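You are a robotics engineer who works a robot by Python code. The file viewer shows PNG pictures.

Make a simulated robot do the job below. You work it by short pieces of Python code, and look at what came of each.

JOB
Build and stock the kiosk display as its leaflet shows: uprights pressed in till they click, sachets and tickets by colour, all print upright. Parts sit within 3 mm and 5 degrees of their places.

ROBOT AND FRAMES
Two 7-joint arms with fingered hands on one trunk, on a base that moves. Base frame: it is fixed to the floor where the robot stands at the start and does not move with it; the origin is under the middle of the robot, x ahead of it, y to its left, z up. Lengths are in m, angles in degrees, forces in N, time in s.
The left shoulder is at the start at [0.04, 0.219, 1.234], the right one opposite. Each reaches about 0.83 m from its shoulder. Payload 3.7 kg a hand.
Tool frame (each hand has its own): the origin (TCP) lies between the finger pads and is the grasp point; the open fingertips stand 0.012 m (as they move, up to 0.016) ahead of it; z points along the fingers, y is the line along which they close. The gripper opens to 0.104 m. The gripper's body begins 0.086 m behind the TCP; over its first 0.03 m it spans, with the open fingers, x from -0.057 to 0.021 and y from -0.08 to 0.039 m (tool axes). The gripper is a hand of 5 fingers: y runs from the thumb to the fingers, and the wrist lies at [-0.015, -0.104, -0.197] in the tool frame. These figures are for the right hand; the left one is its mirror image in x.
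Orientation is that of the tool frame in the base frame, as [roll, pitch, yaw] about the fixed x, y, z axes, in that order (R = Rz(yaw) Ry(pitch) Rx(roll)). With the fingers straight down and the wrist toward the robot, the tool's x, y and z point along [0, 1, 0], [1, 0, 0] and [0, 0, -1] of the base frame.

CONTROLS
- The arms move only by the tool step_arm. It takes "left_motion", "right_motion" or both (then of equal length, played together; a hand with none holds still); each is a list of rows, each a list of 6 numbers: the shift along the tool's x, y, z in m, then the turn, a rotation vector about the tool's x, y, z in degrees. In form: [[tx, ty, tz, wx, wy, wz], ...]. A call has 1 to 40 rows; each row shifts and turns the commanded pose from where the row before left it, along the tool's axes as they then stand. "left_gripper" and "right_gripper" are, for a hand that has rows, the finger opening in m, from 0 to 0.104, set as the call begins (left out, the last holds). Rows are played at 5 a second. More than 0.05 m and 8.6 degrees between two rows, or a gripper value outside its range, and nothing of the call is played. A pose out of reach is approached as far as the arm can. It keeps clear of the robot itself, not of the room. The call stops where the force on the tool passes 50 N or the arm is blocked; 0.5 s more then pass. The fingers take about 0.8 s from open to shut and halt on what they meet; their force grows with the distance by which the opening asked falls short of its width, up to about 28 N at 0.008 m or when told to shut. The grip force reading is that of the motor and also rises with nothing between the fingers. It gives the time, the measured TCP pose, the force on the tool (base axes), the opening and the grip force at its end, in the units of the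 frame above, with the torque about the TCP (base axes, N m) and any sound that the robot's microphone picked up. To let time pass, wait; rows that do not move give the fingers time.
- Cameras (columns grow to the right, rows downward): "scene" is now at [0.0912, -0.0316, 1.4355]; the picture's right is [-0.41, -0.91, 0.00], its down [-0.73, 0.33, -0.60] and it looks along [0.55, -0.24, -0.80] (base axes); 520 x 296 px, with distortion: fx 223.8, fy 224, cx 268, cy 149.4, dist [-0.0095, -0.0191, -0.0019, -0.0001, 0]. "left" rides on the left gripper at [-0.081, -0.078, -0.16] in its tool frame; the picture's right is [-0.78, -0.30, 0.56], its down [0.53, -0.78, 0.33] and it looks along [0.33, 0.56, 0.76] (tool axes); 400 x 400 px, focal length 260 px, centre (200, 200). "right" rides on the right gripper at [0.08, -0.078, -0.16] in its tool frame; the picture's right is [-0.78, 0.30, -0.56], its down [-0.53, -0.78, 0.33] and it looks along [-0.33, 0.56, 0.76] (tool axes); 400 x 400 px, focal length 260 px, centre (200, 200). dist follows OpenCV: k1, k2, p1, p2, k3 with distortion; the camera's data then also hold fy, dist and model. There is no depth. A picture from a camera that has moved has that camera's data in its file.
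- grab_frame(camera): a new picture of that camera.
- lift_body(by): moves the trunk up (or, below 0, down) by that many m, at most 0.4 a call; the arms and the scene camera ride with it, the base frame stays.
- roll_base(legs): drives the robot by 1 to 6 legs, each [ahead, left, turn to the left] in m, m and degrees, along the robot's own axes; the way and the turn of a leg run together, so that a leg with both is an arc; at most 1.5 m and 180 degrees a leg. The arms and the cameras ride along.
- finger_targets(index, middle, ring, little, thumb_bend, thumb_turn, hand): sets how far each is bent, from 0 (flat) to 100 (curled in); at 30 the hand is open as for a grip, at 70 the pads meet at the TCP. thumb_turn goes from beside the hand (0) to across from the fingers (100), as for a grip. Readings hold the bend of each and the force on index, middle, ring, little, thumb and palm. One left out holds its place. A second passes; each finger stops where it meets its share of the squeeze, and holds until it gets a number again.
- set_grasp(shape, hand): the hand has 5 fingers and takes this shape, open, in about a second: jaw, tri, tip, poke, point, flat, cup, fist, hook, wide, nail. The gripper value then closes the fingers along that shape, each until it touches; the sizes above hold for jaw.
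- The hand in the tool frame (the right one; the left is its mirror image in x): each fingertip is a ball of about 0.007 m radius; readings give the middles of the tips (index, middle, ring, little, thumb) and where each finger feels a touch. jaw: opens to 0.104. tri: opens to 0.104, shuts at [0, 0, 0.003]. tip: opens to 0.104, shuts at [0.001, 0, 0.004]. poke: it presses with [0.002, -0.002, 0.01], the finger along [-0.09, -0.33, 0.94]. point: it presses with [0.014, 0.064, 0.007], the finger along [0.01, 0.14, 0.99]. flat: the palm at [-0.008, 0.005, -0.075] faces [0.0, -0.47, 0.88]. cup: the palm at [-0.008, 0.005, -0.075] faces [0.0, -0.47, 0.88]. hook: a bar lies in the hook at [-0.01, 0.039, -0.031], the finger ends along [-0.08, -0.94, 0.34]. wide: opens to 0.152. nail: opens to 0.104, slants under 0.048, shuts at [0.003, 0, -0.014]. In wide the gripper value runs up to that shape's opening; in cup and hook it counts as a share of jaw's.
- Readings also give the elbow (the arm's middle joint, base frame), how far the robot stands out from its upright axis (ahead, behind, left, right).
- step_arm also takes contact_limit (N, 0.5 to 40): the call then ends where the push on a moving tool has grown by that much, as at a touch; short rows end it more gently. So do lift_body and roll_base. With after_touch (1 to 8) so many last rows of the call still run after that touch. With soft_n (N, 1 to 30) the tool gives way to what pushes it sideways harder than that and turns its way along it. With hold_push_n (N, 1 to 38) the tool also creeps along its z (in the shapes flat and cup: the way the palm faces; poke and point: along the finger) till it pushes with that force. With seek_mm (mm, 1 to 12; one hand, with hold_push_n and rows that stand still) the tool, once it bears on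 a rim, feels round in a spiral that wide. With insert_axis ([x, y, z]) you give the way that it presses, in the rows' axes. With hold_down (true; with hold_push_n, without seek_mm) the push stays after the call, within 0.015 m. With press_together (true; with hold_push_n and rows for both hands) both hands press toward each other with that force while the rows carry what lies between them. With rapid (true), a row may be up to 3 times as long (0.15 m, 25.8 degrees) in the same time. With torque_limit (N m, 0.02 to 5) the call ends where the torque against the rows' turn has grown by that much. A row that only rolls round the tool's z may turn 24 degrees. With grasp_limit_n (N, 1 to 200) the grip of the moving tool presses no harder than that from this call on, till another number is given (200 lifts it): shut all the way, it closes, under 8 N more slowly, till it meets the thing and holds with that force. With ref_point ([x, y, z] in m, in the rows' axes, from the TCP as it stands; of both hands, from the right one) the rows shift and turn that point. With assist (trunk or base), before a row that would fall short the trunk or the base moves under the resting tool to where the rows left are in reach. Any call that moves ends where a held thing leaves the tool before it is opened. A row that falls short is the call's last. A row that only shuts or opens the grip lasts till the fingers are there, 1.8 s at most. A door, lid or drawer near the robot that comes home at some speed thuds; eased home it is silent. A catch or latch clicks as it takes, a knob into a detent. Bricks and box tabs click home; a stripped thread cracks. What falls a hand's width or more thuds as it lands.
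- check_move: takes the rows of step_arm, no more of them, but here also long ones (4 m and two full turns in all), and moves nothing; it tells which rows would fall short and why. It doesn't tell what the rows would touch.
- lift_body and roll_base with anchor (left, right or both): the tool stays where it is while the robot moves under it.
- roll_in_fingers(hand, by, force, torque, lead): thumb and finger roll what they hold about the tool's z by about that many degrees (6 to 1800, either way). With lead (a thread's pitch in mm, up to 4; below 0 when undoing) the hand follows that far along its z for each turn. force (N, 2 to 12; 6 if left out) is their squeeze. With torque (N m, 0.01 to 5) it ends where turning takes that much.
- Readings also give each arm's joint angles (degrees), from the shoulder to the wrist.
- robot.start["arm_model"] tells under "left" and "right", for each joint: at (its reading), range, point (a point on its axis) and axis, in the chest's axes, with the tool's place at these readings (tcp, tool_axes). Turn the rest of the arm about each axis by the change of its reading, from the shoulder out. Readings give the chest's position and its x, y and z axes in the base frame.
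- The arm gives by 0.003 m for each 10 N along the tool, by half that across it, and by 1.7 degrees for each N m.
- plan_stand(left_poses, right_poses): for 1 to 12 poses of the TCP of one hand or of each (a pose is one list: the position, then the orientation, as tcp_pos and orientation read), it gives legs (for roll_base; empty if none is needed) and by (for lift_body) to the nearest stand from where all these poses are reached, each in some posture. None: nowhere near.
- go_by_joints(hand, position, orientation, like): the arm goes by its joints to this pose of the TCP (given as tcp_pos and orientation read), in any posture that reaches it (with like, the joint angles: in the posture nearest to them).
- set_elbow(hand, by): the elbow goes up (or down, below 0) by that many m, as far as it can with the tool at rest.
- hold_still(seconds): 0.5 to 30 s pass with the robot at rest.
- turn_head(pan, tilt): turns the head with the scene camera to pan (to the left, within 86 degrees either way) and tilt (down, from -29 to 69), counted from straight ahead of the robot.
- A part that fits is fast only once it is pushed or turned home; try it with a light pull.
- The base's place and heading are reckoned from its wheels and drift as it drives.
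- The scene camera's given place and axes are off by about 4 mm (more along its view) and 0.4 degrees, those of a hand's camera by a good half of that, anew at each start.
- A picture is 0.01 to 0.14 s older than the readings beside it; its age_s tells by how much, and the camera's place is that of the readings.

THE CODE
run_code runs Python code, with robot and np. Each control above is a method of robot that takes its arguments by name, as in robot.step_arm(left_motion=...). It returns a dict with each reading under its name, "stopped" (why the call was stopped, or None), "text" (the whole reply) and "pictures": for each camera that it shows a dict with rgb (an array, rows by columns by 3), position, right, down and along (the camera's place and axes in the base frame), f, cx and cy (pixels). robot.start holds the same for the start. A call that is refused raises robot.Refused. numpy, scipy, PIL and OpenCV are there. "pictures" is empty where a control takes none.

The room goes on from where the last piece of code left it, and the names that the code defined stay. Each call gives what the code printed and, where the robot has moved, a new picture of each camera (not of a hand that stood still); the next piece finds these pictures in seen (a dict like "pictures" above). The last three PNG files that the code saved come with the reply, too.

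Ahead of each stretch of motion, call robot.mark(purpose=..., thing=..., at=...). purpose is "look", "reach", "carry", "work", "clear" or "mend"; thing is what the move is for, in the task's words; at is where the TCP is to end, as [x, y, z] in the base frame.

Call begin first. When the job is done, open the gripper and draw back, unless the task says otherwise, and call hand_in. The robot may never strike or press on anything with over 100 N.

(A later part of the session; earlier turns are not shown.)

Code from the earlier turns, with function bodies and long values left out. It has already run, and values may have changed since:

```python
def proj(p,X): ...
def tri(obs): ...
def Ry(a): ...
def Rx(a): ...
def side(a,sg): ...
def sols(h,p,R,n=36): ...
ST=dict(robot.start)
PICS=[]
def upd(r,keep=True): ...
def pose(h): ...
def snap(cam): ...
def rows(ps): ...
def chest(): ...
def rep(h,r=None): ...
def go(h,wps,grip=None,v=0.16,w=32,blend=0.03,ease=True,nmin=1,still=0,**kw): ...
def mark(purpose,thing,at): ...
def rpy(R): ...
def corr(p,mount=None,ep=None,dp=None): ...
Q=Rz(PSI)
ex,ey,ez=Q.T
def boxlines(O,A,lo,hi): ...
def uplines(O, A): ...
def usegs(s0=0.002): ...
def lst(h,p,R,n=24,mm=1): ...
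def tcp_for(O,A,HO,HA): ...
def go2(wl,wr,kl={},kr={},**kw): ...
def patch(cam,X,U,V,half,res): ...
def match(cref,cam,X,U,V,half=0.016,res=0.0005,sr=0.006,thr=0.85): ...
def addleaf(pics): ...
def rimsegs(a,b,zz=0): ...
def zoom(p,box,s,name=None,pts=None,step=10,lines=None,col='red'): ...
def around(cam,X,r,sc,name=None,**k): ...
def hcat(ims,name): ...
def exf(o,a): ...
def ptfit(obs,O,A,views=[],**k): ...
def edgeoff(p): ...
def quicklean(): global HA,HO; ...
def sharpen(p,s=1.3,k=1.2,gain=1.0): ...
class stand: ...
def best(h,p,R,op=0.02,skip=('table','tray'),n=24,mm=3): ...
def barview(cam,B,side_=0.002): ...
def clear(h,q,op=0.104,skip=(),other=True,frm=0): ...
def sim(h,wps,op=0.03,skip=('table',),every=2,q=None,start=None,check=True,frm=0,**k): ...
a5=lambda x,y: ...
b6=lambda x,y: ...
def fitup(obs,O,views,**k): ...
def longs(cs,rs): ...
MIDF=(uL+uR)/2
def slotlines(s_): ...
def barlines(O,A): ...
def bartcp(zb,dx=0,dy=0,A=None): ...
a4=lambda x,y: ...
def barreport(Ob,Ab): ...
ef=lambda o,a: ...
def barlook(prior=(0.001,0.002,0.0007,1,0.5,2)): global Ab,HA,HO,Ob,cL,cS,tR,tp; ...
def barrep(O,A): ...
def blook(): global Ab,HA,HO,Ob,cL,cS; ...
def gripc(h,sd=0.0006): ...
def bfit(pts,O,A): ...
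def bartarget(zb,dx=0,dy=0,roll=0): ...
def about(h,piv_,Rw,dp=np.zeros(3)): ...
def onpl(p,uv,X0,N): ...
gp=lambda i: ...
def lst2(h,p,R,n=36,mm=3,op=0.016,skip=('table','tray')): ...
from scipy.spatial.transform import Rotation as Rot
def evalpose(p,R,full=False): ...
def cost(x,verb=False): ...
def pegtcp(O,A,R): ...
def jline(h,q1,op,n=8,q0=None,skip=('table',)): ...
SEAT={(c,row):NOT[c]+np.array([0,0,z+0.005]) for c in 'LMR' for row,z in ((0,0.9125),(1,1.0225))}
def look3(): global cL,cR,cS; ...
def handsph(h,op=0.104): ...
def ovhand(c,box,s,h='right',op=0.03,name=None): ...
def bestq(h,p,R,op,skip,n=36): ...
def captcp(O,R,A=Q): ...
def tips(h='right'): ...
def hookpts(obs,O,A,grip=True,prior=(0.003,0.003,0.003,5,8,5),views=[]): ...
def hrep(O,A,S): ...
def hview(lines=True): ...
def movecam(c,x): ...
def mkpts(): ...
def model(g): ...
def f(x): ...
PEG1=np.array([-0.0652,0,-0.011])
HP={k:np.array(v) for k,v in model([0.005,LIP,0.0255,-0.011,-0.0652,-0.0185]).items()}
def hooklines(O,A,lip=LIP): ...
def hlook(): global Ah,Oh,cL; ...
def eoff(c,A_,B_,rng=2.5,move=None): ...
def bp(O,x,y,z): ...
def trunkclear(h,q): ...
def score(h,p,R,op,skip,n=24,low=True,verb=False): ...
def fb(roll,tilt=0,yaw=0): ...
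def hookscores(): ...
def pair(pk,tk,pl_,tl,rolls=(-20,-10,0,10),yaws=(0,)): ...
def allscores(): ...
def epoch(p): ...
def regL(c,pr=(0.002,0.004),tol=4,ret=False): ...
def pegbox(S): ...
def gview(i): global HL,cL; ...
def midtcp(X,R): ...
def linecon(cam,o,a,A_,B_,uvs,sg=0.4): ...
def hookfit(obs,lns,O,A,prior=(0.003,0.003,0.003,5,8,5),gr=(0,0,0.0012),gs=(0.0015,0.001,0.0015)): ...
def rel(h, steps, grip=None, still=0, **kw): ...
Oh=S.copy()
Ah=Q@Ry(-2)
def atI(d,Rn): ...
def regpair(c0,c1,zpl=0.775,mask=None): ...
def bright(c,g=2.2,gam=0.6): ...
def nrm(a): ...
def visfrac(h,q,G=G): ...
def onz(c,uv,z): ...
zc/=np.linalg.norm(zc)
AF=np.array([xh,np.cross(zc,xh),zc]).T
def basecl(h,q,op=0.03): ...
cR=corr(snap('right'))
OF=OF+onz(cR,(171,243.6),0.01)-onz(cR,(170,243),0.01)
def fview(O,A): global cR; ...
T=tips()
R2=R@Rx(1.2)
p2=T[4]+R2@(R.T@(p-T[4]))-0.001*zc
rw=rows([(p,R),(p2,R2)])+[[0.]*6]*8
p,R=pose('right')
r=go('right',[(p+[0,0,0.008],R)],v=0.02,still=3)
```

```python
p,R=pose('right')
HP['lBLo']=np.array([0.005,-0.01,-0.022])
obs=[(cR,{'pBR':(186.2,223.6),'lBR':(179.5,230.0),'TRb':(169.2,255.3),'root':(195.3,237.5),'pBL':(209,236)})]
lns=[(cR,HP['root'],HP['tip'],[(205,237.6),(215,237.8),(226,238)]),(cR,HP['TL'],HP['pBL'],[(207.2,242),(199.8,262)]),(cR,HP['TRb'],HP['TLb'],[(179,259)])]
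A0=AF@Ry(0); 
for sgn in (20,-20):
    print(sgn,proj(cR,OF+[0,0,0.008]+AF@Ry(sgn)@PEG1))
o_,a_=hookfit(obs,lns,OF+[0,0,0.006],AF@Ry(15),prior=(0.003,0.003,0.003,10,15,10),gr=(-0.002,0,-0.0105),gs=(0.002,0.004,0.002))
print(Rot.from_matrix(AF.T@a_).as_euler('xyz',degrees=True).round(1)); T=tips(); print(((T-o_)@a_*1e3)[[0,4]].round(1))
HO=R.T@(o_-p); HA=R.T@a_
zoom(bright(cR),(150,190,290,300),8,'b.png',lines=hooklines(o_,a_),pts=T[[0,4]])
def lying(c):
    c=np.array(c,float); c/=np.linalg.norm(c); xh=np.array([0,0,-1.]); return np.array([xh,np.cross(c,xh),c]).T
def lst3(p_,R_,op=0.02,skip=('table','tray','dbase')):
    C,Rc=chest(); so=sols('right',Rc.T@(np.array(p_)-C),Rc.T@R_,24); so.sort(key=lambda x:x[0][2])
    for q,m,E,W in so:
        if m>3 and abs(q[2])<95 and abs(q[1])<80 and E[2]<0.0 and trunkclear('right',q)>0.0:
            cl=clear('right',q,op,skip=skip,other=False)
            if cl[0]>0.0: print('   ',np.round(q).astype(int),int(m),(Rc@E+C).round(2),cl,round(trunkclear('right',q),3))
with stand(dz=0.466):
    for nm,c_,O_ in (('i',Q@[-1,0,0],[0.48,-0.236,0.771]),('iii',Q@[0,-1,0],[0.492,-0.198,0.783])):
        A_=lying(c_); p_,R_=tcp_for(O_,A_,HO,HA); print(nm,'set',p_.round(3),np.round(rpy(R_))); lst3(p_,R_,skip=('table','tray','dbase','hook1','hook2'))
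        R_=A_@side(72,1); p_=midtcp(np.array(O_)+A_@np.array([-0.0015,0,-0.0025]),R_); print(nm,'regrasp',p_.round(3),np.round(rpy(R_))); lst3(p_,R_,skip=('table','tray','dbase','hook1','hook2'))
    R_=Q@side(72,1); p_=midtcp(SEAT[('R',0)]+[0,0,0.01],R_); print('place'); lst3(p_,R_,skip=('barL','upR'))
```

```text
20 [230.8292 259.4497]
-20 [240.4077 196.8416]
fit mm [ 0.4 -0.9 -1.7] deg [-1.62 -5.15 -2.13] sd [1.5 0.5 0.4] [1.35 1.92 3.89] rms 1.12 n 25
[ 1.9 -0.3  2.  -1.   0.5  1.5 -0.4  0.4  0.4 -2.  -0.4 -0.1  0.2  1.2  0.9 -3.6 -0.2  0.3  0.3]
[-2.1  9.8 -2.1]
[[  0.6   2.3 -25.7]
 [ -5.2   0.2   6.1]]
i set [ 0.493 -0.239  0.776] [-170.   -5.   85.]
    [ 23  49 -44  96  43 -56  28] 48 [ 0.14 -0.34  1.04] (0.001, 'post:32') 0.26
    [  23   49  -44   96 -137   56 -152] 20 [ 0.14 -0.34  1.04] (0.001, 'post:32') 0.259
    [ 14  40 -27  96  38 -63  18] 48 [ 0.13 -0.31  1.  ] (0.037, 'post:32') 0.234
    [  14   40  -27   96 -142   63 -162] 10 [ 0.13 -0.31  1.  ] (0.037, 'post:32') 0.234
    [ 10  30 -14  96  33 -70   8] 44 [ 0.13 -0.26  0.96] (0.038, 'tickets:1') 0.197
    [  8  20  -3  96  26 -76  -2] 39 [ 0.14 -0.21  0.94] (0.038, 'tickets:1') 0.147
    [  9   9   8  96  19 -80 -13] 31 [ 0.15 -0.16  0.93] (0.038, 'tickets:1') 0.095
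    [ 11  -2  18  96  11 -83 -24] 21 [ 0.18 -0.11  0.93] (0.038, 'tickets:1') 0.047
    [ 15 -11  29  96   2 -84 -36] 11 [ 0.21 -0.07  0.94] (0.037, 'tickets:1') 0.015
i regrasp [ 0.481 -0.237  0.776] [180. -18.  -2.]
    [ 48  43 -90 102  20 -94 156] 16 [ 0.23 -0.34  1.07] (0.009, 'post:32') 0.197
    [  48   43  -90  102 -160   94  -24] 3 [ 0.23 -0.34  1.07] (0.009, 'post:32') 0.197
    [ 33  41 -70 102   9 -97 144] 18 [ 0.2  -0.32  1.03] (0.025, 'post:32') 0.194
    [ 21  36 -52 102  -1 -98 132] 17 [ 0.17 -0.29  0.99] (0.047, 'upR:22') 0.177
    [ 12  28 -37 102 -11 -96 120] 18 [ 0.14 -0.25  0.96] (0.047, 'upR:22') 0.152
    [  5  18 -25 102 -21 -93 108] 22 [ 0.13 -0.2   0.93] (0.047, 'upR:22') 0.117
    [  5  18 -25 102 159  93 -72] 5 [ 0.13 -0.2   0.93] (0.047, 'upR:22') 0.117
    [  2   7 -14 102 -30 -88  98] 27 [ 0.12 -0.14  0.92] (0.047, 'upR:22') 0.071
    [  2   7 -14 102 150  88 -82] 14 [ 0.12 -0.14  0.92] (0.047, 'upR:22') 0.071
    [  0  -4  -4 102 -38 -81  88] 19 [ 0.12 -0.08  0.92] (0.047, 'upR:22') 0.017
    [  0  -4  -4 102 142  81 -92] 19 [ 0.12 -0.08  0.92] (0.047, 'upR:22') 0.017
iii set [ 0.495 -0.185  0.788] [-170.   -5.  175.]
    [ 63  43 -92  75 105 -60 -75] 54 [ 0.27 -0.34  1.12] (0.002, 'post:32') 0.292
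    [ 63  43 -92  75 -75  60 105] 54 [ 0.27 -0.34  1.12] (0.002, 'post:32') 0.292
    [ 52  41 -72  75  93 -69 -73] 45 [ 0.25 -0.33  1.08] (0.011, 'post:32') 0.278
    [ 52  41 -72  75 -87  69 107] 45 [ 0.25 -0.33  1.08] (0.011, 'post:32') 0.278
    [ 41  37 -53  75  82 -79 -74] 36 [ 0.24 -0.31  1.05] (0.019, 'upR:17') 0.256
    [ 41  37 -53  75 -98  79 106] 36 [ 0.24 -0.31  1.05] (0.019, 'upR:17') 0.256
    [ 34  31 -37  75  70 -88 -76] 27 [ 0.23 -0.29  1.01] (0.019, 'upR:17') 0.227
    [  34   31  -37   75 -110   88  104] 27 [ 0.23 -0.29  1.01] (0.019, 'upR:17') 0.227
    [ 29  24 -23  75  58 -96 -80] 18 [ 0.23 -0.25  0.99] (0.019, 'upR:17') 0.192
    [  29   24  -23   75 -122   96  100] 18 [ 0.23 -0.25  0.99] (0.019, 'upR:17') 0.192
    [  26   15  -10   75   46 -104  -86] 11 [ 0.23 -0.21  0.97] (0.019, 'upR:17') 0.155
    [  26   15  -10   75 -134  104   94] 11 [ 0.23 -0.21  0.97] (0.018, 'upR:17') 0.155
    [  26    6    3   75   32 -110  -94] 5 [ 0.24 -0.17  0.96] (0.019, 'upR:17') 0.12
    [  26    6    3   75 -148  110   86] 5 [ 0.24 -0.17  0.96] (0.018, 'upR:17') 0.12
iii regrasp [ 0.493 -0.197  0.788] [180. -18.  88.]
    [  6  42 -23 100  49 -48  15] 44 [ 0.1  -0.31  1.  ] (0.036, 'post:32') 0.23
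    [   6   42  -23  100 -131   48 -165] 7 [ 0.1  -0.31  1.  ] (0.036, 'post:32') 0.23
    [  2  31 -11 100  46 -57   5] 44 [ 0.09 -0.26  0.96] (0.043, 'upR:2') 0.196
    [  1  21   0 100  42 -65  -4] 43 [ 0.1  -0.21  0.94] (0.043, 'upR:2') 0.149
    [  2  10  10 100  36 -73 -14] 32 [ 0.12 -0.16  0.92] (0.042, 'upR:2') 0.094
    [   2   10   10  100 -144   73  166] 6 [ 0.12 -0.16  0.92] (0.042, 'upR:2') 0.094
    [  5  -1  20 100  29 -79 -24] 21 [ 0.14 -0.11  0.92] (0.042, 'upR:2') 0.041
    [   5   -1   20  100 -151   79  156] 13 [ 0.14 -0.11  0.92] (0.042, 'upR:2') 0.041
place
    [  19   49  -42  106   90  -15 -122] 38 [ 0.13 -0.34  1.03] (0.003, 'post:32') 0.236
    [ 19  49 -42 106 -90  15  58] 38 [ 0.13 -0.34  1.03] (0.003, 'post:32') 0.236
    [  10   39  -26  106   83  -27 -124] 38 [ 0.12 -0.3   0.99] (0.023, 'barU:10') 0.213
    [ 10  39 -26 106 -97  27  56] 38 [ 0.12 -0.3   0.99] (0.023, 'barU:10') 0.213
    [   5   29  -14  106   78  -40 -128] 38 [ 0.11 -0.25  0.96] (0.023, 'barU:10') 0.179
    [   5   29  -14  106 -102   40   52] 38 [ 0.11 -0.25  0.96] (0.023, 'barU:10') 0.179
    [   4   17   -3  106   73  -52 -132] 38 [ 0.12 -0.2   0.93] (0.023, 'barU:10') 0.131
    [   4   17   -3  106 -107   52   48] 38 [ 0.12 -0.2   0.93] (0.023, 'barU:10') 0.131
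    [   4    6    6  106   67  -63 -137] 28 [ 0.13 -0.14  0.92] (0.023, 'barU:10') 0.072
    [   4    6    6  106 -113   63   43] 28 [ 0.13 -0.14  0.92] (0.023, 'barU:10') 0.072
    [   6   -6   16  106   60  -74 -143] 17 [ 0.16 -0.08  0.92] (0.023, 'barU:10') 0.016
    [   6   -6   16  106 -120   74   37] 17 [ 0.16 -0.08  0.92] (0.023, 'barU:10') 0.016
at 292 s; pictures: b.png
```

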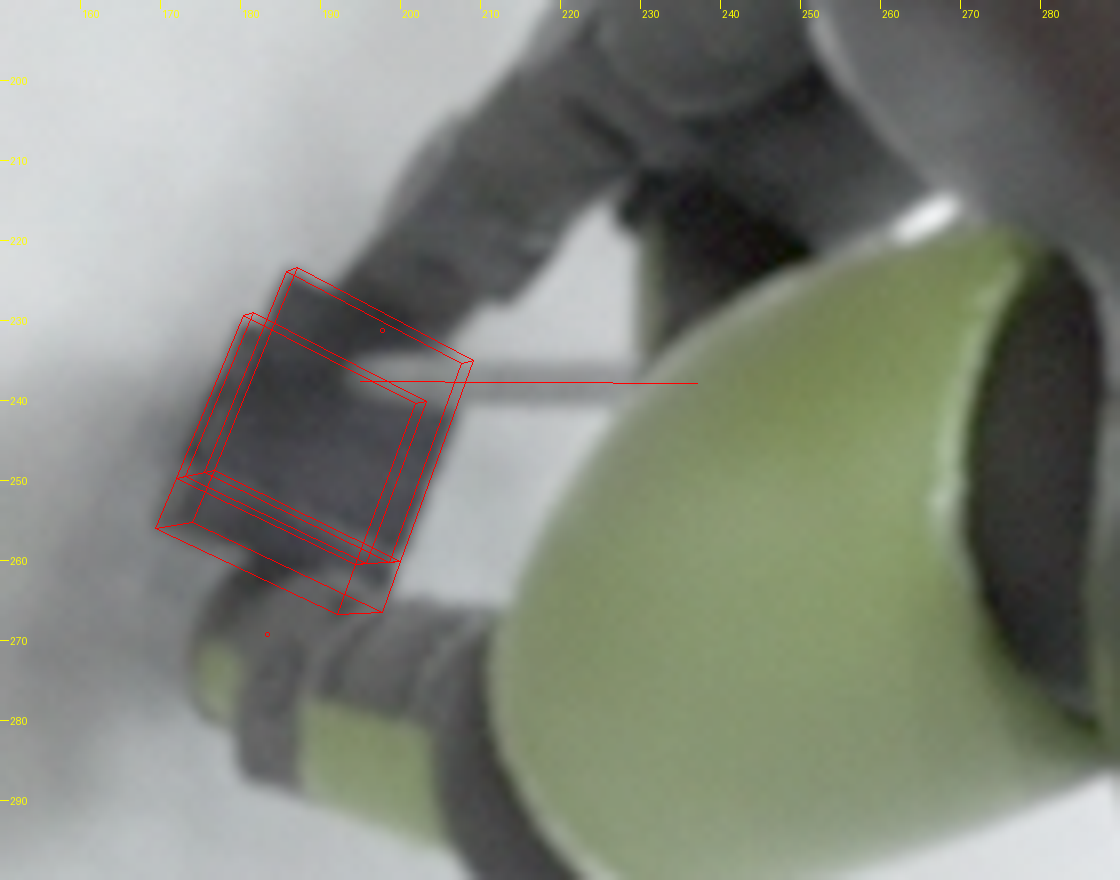

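```python
cA=cR
r=upd(robot.hold_still(seconds=4)); rep('right',r); print(ST['right_touch'],ST['right_fingertips'])
cR=corr(snap('right'))
def pegrow(c,xs=(205,215,225),y0=228,y1=250):
    g=c['rgb'].astype(float).mean(2); out=[]
    for x in xs: out.append(g[y0:y1,x-1:x+2].mean(1).round().astype(int))
    return out
for c_ in (cA,cR): print(pegrow(c_,(220,)))
hcat([zoom(bright(cA),(160,210,240,285),11),zoom(bright(cR),(160,210,240,285),11)],'a.png')
```

```text
right t 295.7 stop: None p [0.0899, -0.2863, 0.018] o [-179.9, -6.8, -75.2] F [0.0, 0.2, -0.9] M [0.01, -0.05, 0.0] w 0.0163 g 6.3 ff [6.7, 0.0, 0.0, 0.0, 6.4, 0.0] 
   q [-12.5, 7.7, 8.2, 48.4, -18.1, -65.7, 157.5] E [0.0462, -0.1306, 0.4558]
[[0.0016, 0.0116, 0.0025], None, None, None, [0.0014, -0.0144, 0.0018]] [[0.0005, 0.0132, 0.0033], [-0.0092, -0.0027, -0.0591], [-0.0248, -0.0055, -0.0648], [-0.0378, -0.0057, -0.0697], [0.0013, -0.0192, 0.0031]]
[array([109, 109, 109, 108, 107, 105,  97,  81,  69,  63,  61,  61,  75,  93, 104, 106, 106, 106, 105, 104, 101,  96])]
[array([113, 113, 112, 112, 110, 109, 101,  84,  71,  66,  64,  64,  77,  97, 108, 110, 110, 110, 109, 107, 104, 100])]
at 296 s; pictures: scene, a.png
```

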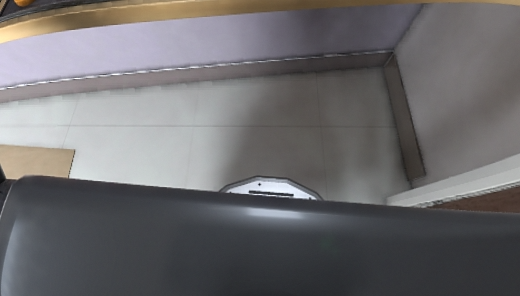

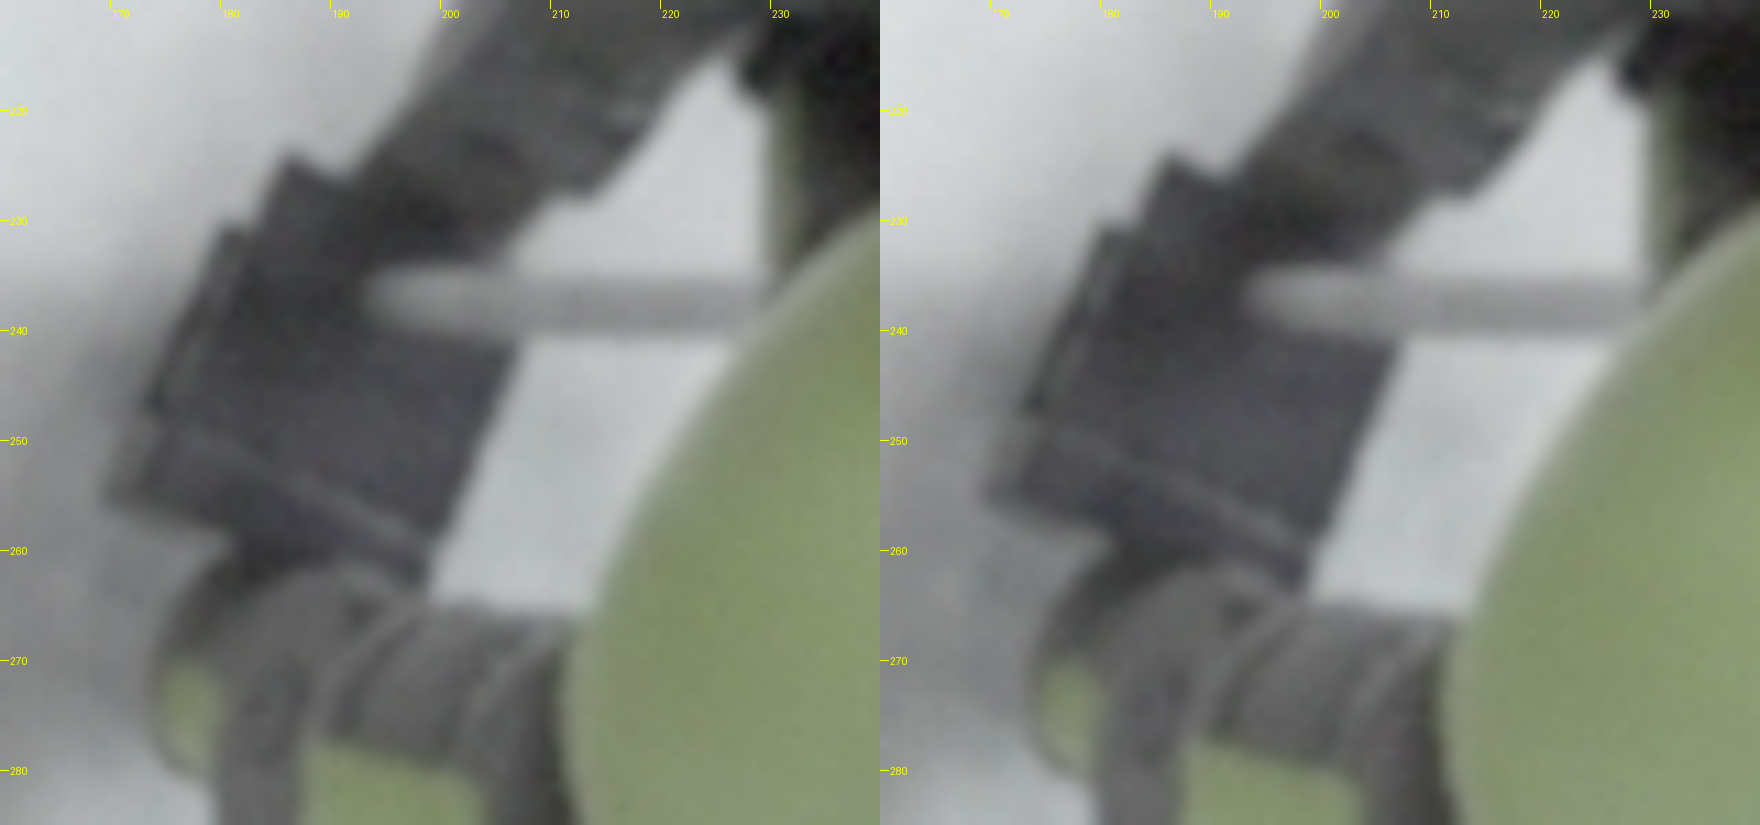

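```python
mark('mend','carry the fallen hook up',[0.09,-0.286,0.486])
r=upd(robot.lift_body(by=0.235,anchor='left')); rep('right',r); rep('left')
if r['stopped'] is None and ST['right_finger forces'][0]>2:
    r=upd(robot.lift_body(by=ST['trunk travel left (down, up)'][1],anchor='left')); rep('right',r); rep('left')
print(ST['chest position'],ST['chest axes'],ST['trunk travel left (down, up)'])
cR=corr(snap('right')); hcat([zoom(bright(cA),(160,210,240,285),11),zoom(bright(cR),(160,210,240,285),11)],'a.png')
```

```text
right t 299.7 stop: None p [0.09, -0.2863, 0.2534] o [-179.9, -6.8, -75.1] F [-0.4, -0.8, 0.4] M [0.0, 0.03, 0.01] w 0.0172 g 5.6 ff [6.7, 0.0, 0.0, 0.0, 6.2, 0.0] 
   q [-12.5, 7.8, 7.9, 48.3, -18.0, -65.6, 157.6] E [0.0457, -0.1308, 0.6921]
left t 299.7 stop: None p [0.6014, 0.1567, 0.9576] o [163.2, 15.1, 17.4] F [-0.4, -1.0, 0.1] M [-0.02, -0.01, 0.0] w 0.0241 g 0.1 ff [0.0, 0.1, 0.1, 0.1, 0.0, 0.1] 
   q [115.8, 58.9, -104.5, 100.6, 136.9, -48.8, -22.2] E [0.4223, 0.5441, 1.0757]
right t 303.7 stop: None p [0.0904, -0.2861, 0.4859] o [-180.0, -6.7, -75.1] F [-0.1, 0.6, 0.0] M [0.03, 0.01, 0.0] w 0.0181 g 5.8 ff [7.1, 0.0, 0.1, 0.0, 6.4, 0.1] 
   q [-12.5, 7.8, 7.8, 48.2, -17.9, -65.6, 157.7] E [0.0447, -0.132, 0.9239]
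left t 303.7 stop: None p [0.6033, 0.1568, 0.9569] o [163.3, 15.2, 17.5] F [0.2, 0.3, -0.6] M [-0.02, 0.01, 0.03] w 0.0241 g 0.0 ff [0.0, 0.0, 0.0, 0.0, 0.1, 0.0] 
   q [85.0, 57.6, -107.2, 99.0, 137.4, -27.9, -48.2] E [0.4385, 0.5385, 1.211]
[0.1137, 0.1239, 1.2338] [[0.9741, -0.2259, -0.001], [0.2259, 0.9741, -0.0005], [0.0011, 0.0002, 1.0]] [-0.471, 0.0]
at 304 s; pictures: scene, right, a.png
```

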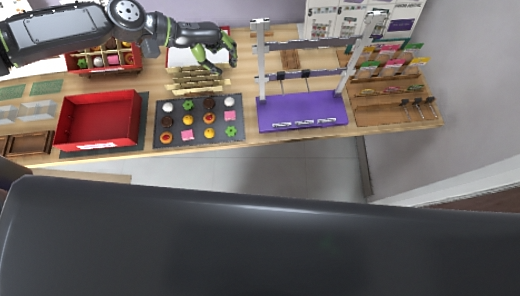

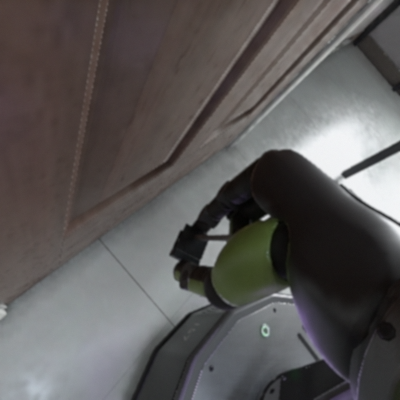

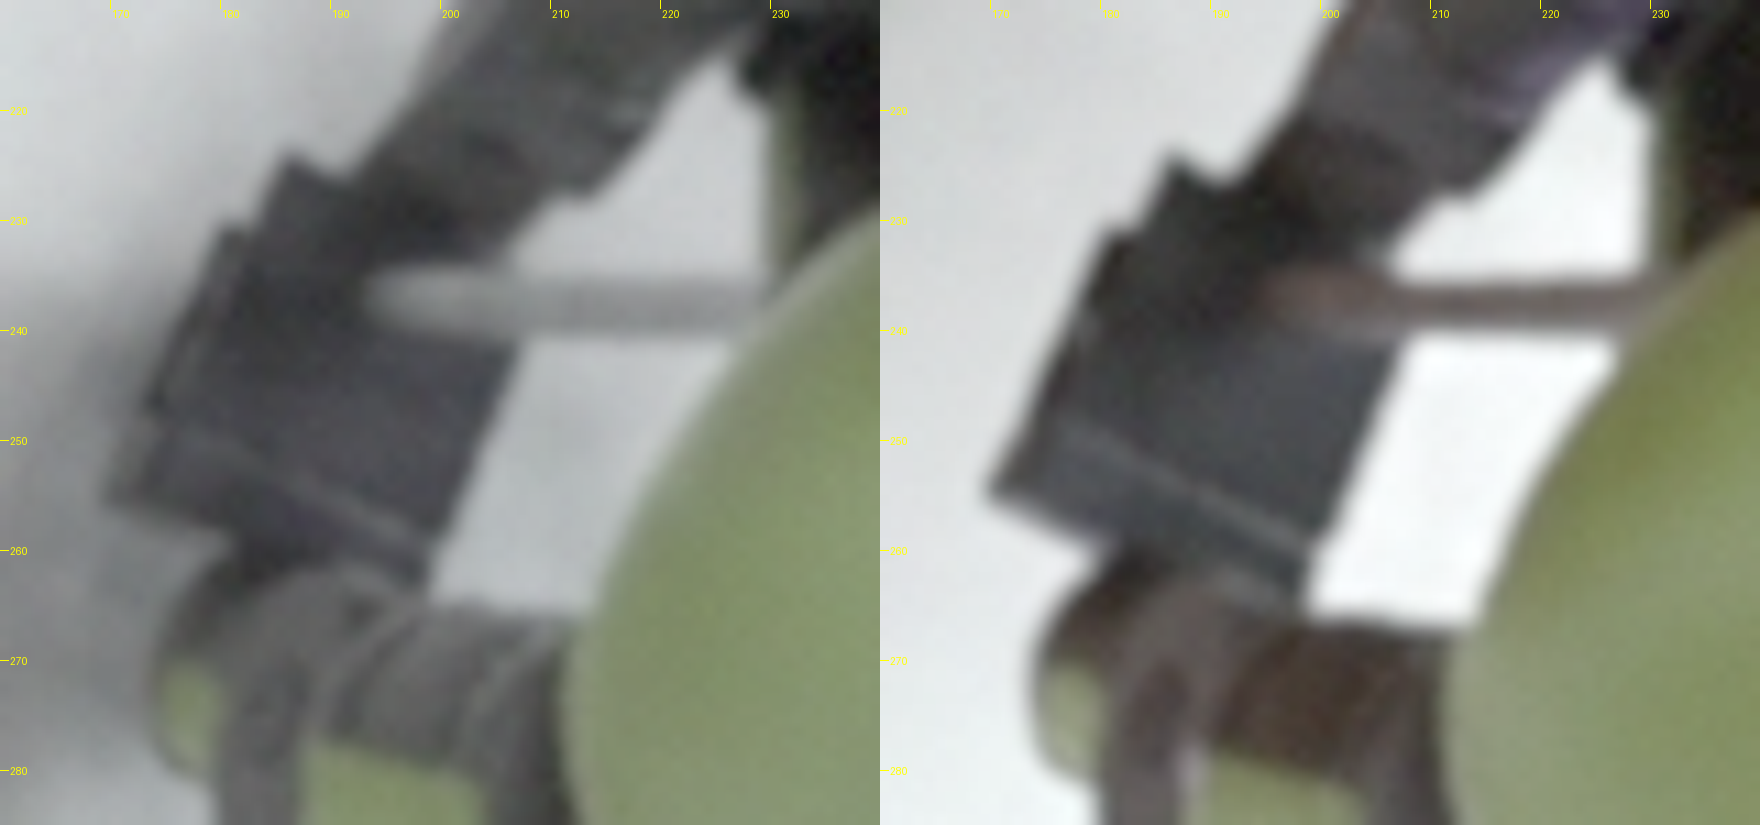

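```python
cL=regL(corr(snap('left')))
cB=[p_ for p_ in PICS if p_['cam']=='right' and abs(p_['t']-245.6)<0.05][-1]; cB=corr(cB)
cC=corr([p_ for p_ in PICS if p_['cam']=='right' and abs(p_['t']-240.4)<0.05][-1])
hcat([zoom(cB,(0,70,100,240),6,step=10),zoom(cC,(200,310,280,400),10,step=10),zoom(cL,(305,125,345,175),14,step=5)],'a.png')
```

```text
regL n 102 [ 1.07 -0.8  -0.36 -0.05 -0.02 -0.07] med 0.16
at 304 s; pictures: a.png
```

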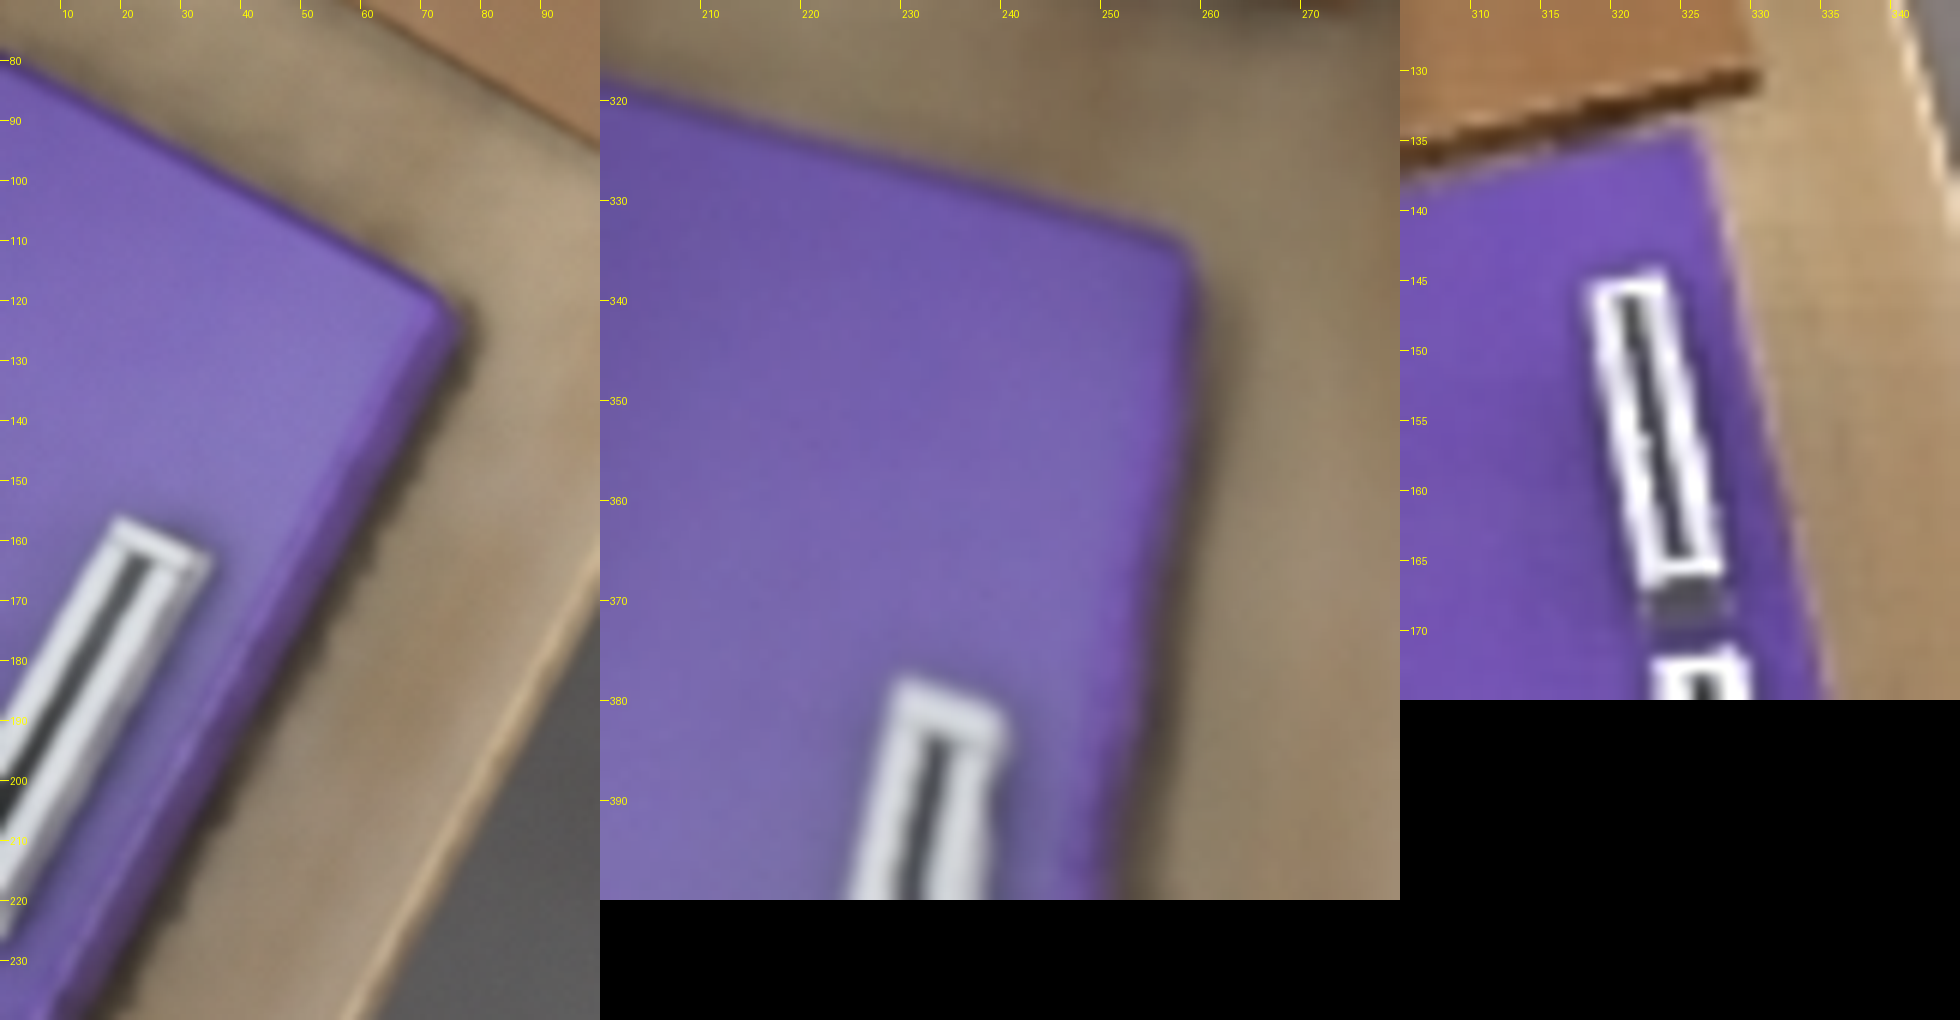

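```python
CN,e=tri([(cB,(74.5,119.3)),(cC,(259,334.5)),(cL,(326,134))]); print(CN,e)
H1,e=tri([(cB,(19.3,155.7)),(cC,(229.7,377.3)),(cL,(318.2,145.2))]); print(H1,e)
H2,e=tri([(cB,(34,162.5)),(cC,(240.5,381)),(cL,(323.7,144.3))]); print(H2,e)
print(((CN-MIDF)@Q).round(4),((H1-MIDF)@Q).round(4),((H2-MIDF)@Q).round(4),MIDF)
A_=lying(Q@[0,1,0]); O_=CN+Q@np.array([0.0115,0.030,0.005])
p_,R_=tcp_for(O_,A_,HO,HA); print('set',p_.round(3),np.round(rpy(R_))); lst3(p_,R_,skip=('table','tray','dbase','hook1','hook2'))
R_=A_@side(48,-1); p_=midtcp(np.array(O_)+A_@np.array([-0.0015,0,-0.0025]),R_); print('regrasp',p_.round(3),np.round(rpy(R_))); lst3(p_,R_,skip=('table','tray','dbase','hook1','hook2'))
```

```text
[ 0.4822 -0.2     0.7784] [array([-0.77, -0.6 ]), array([-0.14, -0.14]), array([0.48, 0.05])]
[ 0.5007 -0.1574  0.789 ] [array([-0.12, -0.74]), array([-0.58,  0.31]), array([ 0.43, -0.02])]
[ 0.4913 -0.1572  0.7881] [array([-0.94, -1.28]), array([-0.44,  0.36]), array([0.76, 0.02])]
[-0.1049 -0.1448 -0.0026] [-0.088  -0.1016  0.008 ] [-0.0975 -0.1017  0.0071] [ 0.5926 -0.0593  0.781 ]
set [ 0.492 -0.184  0.788] [-170.   -5.   -5.]
    [ 56  37 -89  97  42 -95 149] 20 [ 0.28 -0.32  1.09] (0.006, 'upR:22') 0.228
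    [  56   37  -89   97 -138   95  -31] 20 [ 0.28 -0.32  1.09] (0.007, 'upR:22') 0.228
    [  43   35  -71   97   31 -102  139] 13 [ 0.25 -0.3   1.04] (0.007, 'upR:22') 0.215
    [  43   35  -71   97 -149  102  -41] 13 [ 0.25 -0.3   1.04] (0.007, 'upR:22') 0.215
    [  31   30  -54   97   19 -106  128] 8 [ 0.22 -0.27  1.  ] (0.007, 'upR:22') 0.193
    [  23   23  -40   97    5 -109  117] 6 [ 0.2  -0.23  0.97] (0.007, 'upR:22') 0.163
    [  16   14  -27   97   -8 -109  104] 6 [ 0.19 -0.19  0.94] (0.007, 'upR:22') 0.121
    [  12    4  -16   97  -21 -106   93] 9 [ 0.18 -0.13  0.93] (0.007, 'upR:22') 0.066
    [ 12   4 -16  97 159 106 -87] 5 [ 0.18 -0.13  0.93] (0.007, 'upR:22') 0.066
    [  10   -7   -6   97  -33 -100   82] 14 [ 0.18 -0.08  0.93] (0.008, 'upR:22') 0.012
    [ 10  -7  -6  97 147 100 -98] 14 [ 0.18 -0.08  0.93] (0.008, 'upR:22') 0.012
regrasp [ 0.496 -0.171  0.788] [-180.   42.   88.]
    [ 44  32 -91 102  -5 -94  56] 21 [ 0.26 -0.29  1.03] (0.041, 'upR:1') 0.148
    [ 31  31 -74 102 -14 -92  44] 23 [ 0.22 -0.27  1.  ] (0.041, 'upR:1') 0.14
    [ 20  26 -58 102 -23 -88  33] 26 [ 0.18 -0.24  0.96] (0.041, 'upR:1') 0.121
    [  20   26  -58  102  157   88 -147] 7 [ 0.18 -0.24  0.96] (0.041, 'upR:1') 0.121
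    [ 10  19 -45 102 -31 -83  22] 32 [ 0.15 -0.2   0.94] (0.041, 'upR:1') 0.095
    [  10   19  -45  102  149   83 -158] 13 [ 0.15 -0.2   0.94] (0.041, 'upR:1') 0.095
    [  3  10 -33 102 -39 -76  12] 33 [ 0.12 -0.15  0.92] (0.041, 'upR:1') 0.061
    [   3   10  -33  102  141   76 -168] 3 [ 0.12 -0.15  0.92] (0.041, 'upR:1') 0.061
    [ -2   0 -22 102 -45 -68   2] 23 [ 0.11 -0.09  0.92] (0.041, 'upR:1') 0.017
at 304 s; pictures: none, as the robot has not moved
```

```python
AS=lying(Q@[0,1,0]); OS=CN+Q@np.array([0.0125,0.028,0.005])
piv=OS+AS@np.array([0,0,-0.012])
Rw=Q@Ry(-4)@Q.T
pS,RS=tcp_for(piv+Rw@(OS-piv),Rw@AS,HO,HA); print(pS,rpy(RS))
Rw1=Rot.from_euler('xyz',[-168,-12,-25],degrees=True).as_matrix()
W=[(np.array([0.22,-0.24,0.68]),Rw1),(np.array([0.37,-0.20,0.835]),Q@Ry(-8)@Q.T@RS),(pS+np.array([-0.025,0,0.04]),Q@Ry(-3)@Q.T@RS),(pS+[0,0,0.016],RS)]
q,_=sim('right',W,op=0.02,skip=('dbase','hook1','hook2'),v=0.13)
```

```text
[ 0.4924 -0.1856  0.7881] [-169.8445187097828, -8.606734884872434, -5.275055028881043]
26 rows: every row is in reach
   [ 0.09  -0.286  0.486] [-12   8   8  48 -18 -65 158] e0.000 E [ 0.05 -0.13  0.92] (0.053, 'post:22')
   [ 0.101 -0.282  0.502] [-16   8   7  57 -18 -68 155] e0.000 E [ 0.02 -0.12  0.93] (0.063, 'post:22')
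   [ 0.128 -0.273  0.542] [-24   8   3  75 -19 -73 148] e0.000 E [-0.02 -0.12  0.94] (0.087, 'post:22')
   [ 0.155 -0.263  0.583] [-30  10   0  89 -20 -75 141] e0.000 E [-0.05 -0.12  0.95] (0.104, 'post:2')
   [ 0.183 -0.253  0.624] [-34  13  -3 101 -19 -76 134] e0.000 E [-0.07 -0.13  0.97] (0.106, 'post:2')
   [ 0.21  -0.244  0.665] [-37  17  -6 111 -18 -77 128] e0.000 E [-0.08 -0.15  0.98] (0.109, 'post:2')
   [ 0.242 -0.234  0.703] [-36  20  -7 118 -17 -81 122] e0.000 E [-0.08 -0.16  0.98] (0.115, 'post:2')
   [ 0.277 -0.225  0.738] [-31  20 -10 124 -17 -87 118] e0.000 E [-0.06 -0.17  0.97] (0.123, 'post:2')
   [ 0.311 -0.216  0.774] [-26  21 -12 128 -16 -94 113] e0.000 E [-0.03 -0.18  0.96] (0.131, 'post:2')
   [ 0.345 -0.207  0.81 ] [ -19   21  -14  131  -15 -100  107] e0.000 E [ 0.   -0.19  0.95] (0.111, 'table:0')
   [ 0.385 -0.198  0.832] [  -9   19  -17  129  -14 -106  103] e0.000 E [ 0.05 -0.19  0.93] (0.091, 'table:0')
   [ 0.434 -0.191  0.83 ] [   2   15  -20  120  -15 -109  101] e0.000 E [ 0.11 -0.18  0.93] (0.065, 'table:0')
   [ 0.478 -0.186  0.818] [  10   12  -21  108  -15 -109  100] e0.000 E [ 0.16 -0.17  0.93] (0.031, 'upR:22')
   [ 0.492 -0.186  0.804] [  13   10  -22  102  -14 -107  100] e0.000 E [ 0.17 -0.17  0.93] (0.014, 'barU:22')
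at 304 s; pictures: scene
```

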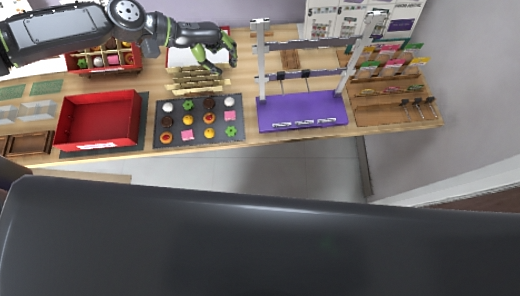

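```python
mark('mend','set the fallen hook on the base corner for a regrasp',pS)
r=go('right',W,v=0.13)
r=upd(robot.turn_head(pan=-24,tilt=53))
def lview(Ot=None,At=None):
    global cL,Oh,Ah
    look3(); cL=regL(cL); p,R=pose('right'); Oh=p+R@HO; Ah=R@HA
    L=hooklines(Oh,Ah)+[(CN,CN+0.1*ey),(CN,CN+0.1*ex)]
    if Ot is not None: print('rel',((Oh-Ot)@Q*1e3).round(1),Rot.from_matrix(Q.T@Ah@At.T@Q).as_rotvec(degrees=True).round(1))
    u=proj(cL,Oh).round().astype(int); print(ST['right_finger forces'])
    hcat([zoom(bright(cR,1.8),(140,190,250,300),8,lines=L),zoom(cL,(u[0]-30,u[1]-40,u[0]+30,u[1]+20),15,step=5,lines=L)],'a.png')
lview(OS,AS)
```

```text
right t 309.7 stop: None p [0.4913, -0.1885, 0.8057] o [-169.8, -8.7, -5.3] F [-0.3, 1.3, -0.3] M [0.04, 0.0, 0.01] w 0.0182 g 5.8 ff [7.2, 0.0, 0.1, 0.0, 6.2, 0.1] 
   q [13.4, 13.1, -23.9, 102.9, -11.4, -108.3, 102.1] E [0.1759, -0.1813, 0.9342]
   >> right joints allow a turn about the tool's z of: [20.0, -120.0]
regL n 103 [ 1.14 -0.4   0.15  0.   -0.02 -0.03] med 0.13
rel [-1.1 -2.9 17.7] [ 0.  -4.1 -0. ]
[7.1, 0.1, 0.0, 0.0, 6.4, 0.0]
at 311 s; pictures: scene, right, a.png
```

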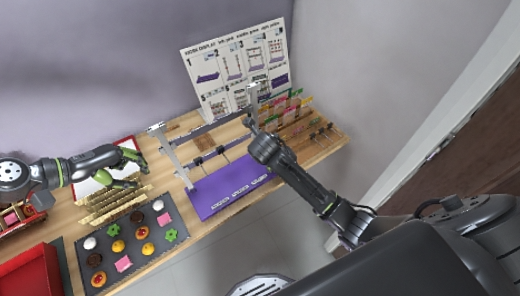

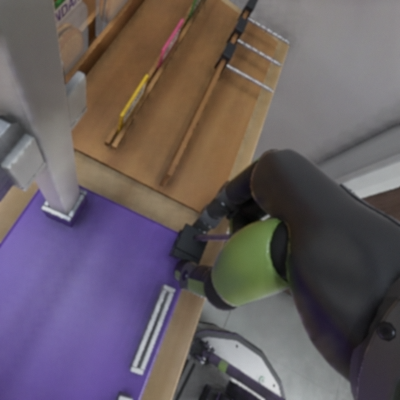

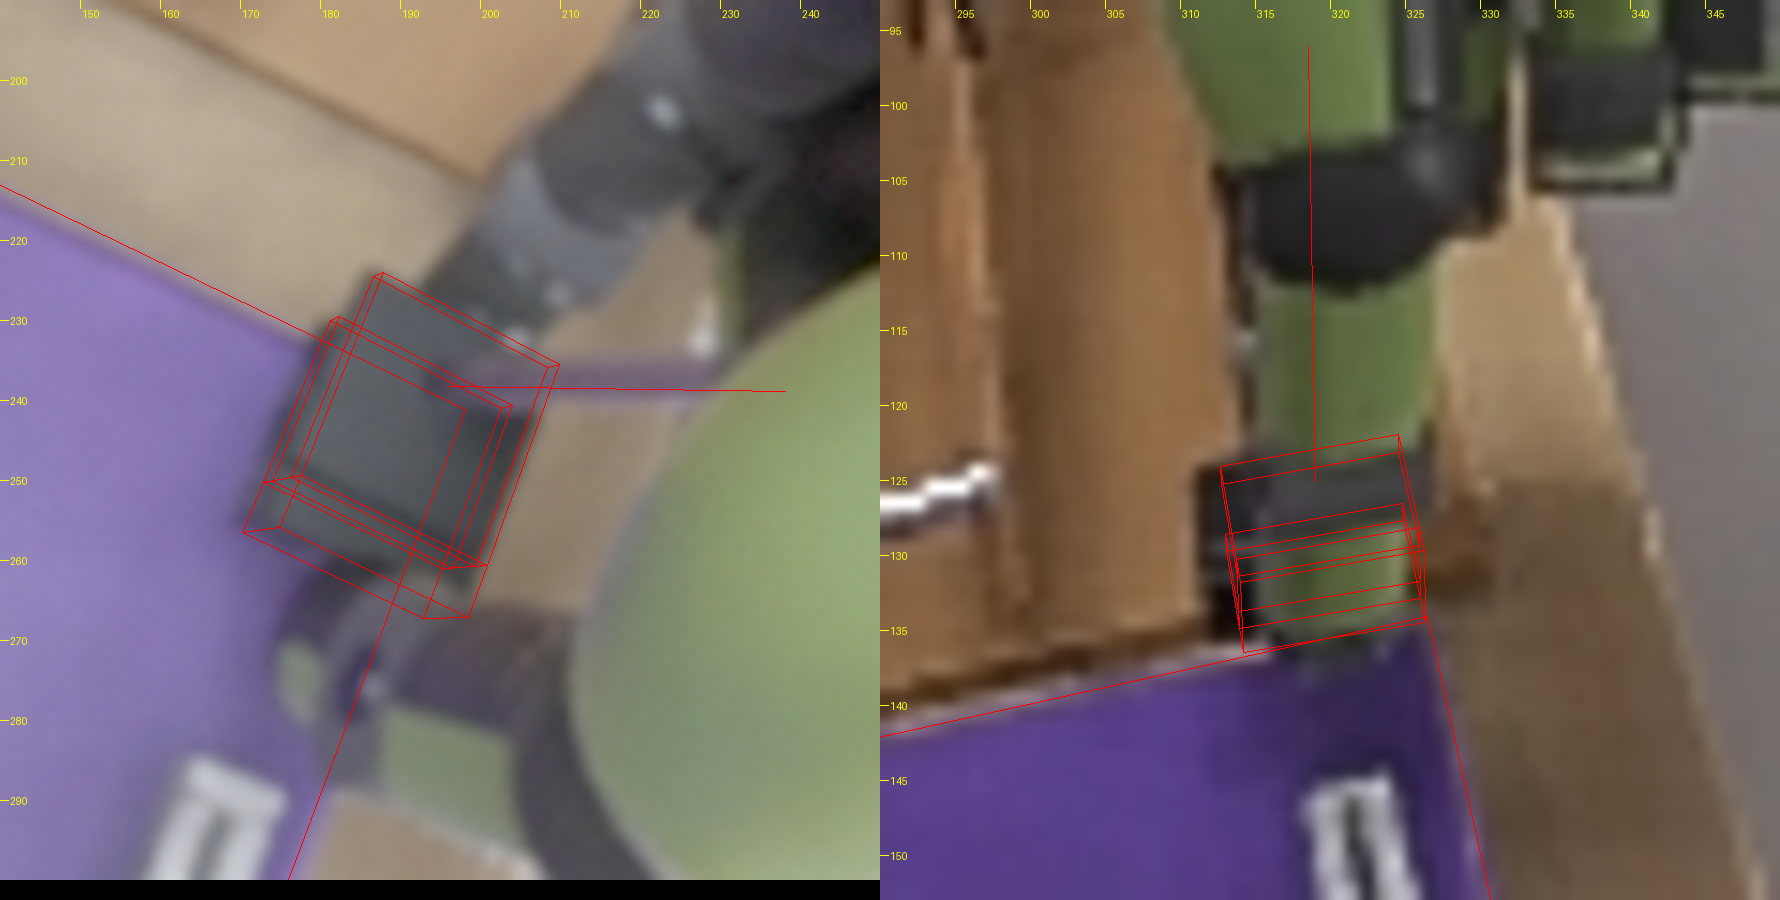

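```python
r=rel('right',[[-1.5,3.5,-8],[-1.5,3.5,-19.5]],v=0.02,contact_limit=2.0)
print(ST['right_touch']); lview(OS,AS)
```

```text
right t 312.9 stop: stopped in row 7 (right hand): the force on the tool changed by as much as was asked; the commanded pose now lies on the row's line, as far along as the tool got p [0.4895, -0.1835, 0.7936] o [-169.8, -8.7, -5.3] F [-0.5, -0.1, 0.2] M [0.02, 0.0, 0.04] w 0.0187 g 5.5 ff [7.5, 0.0, 0.0, 0.0, 6.4, 0.1] 
   q [12.2, 12.5, -24.4, 101.8, -12.2, -106.6, 103.1] E [0.1704, -0.1777, 0.9313]
   >> right joints allow a turn about the tool's z of: [30.0, -120.0]
   >> stopped in row 7 (right hand): the force on the tool changed by as much as was asked; the commanded pose now lies on the row's line, as far along as the tool got
[[0.0006, 0.0102, 0.0019], None, None, None, [0.0007, -0.0142, 0.0026]]
regL n 103 [ 1.08 -0.22 -0.03 -0.05 -0.06 -0.03] med 0.15
rel [-3.   2.   5.6] [ 0.  -4.1 -0. ]
[7.5, 0.0, 0.0, 0.0, 6.4, 0.1]
at 313 s; pictures: scene, right, a.png
```

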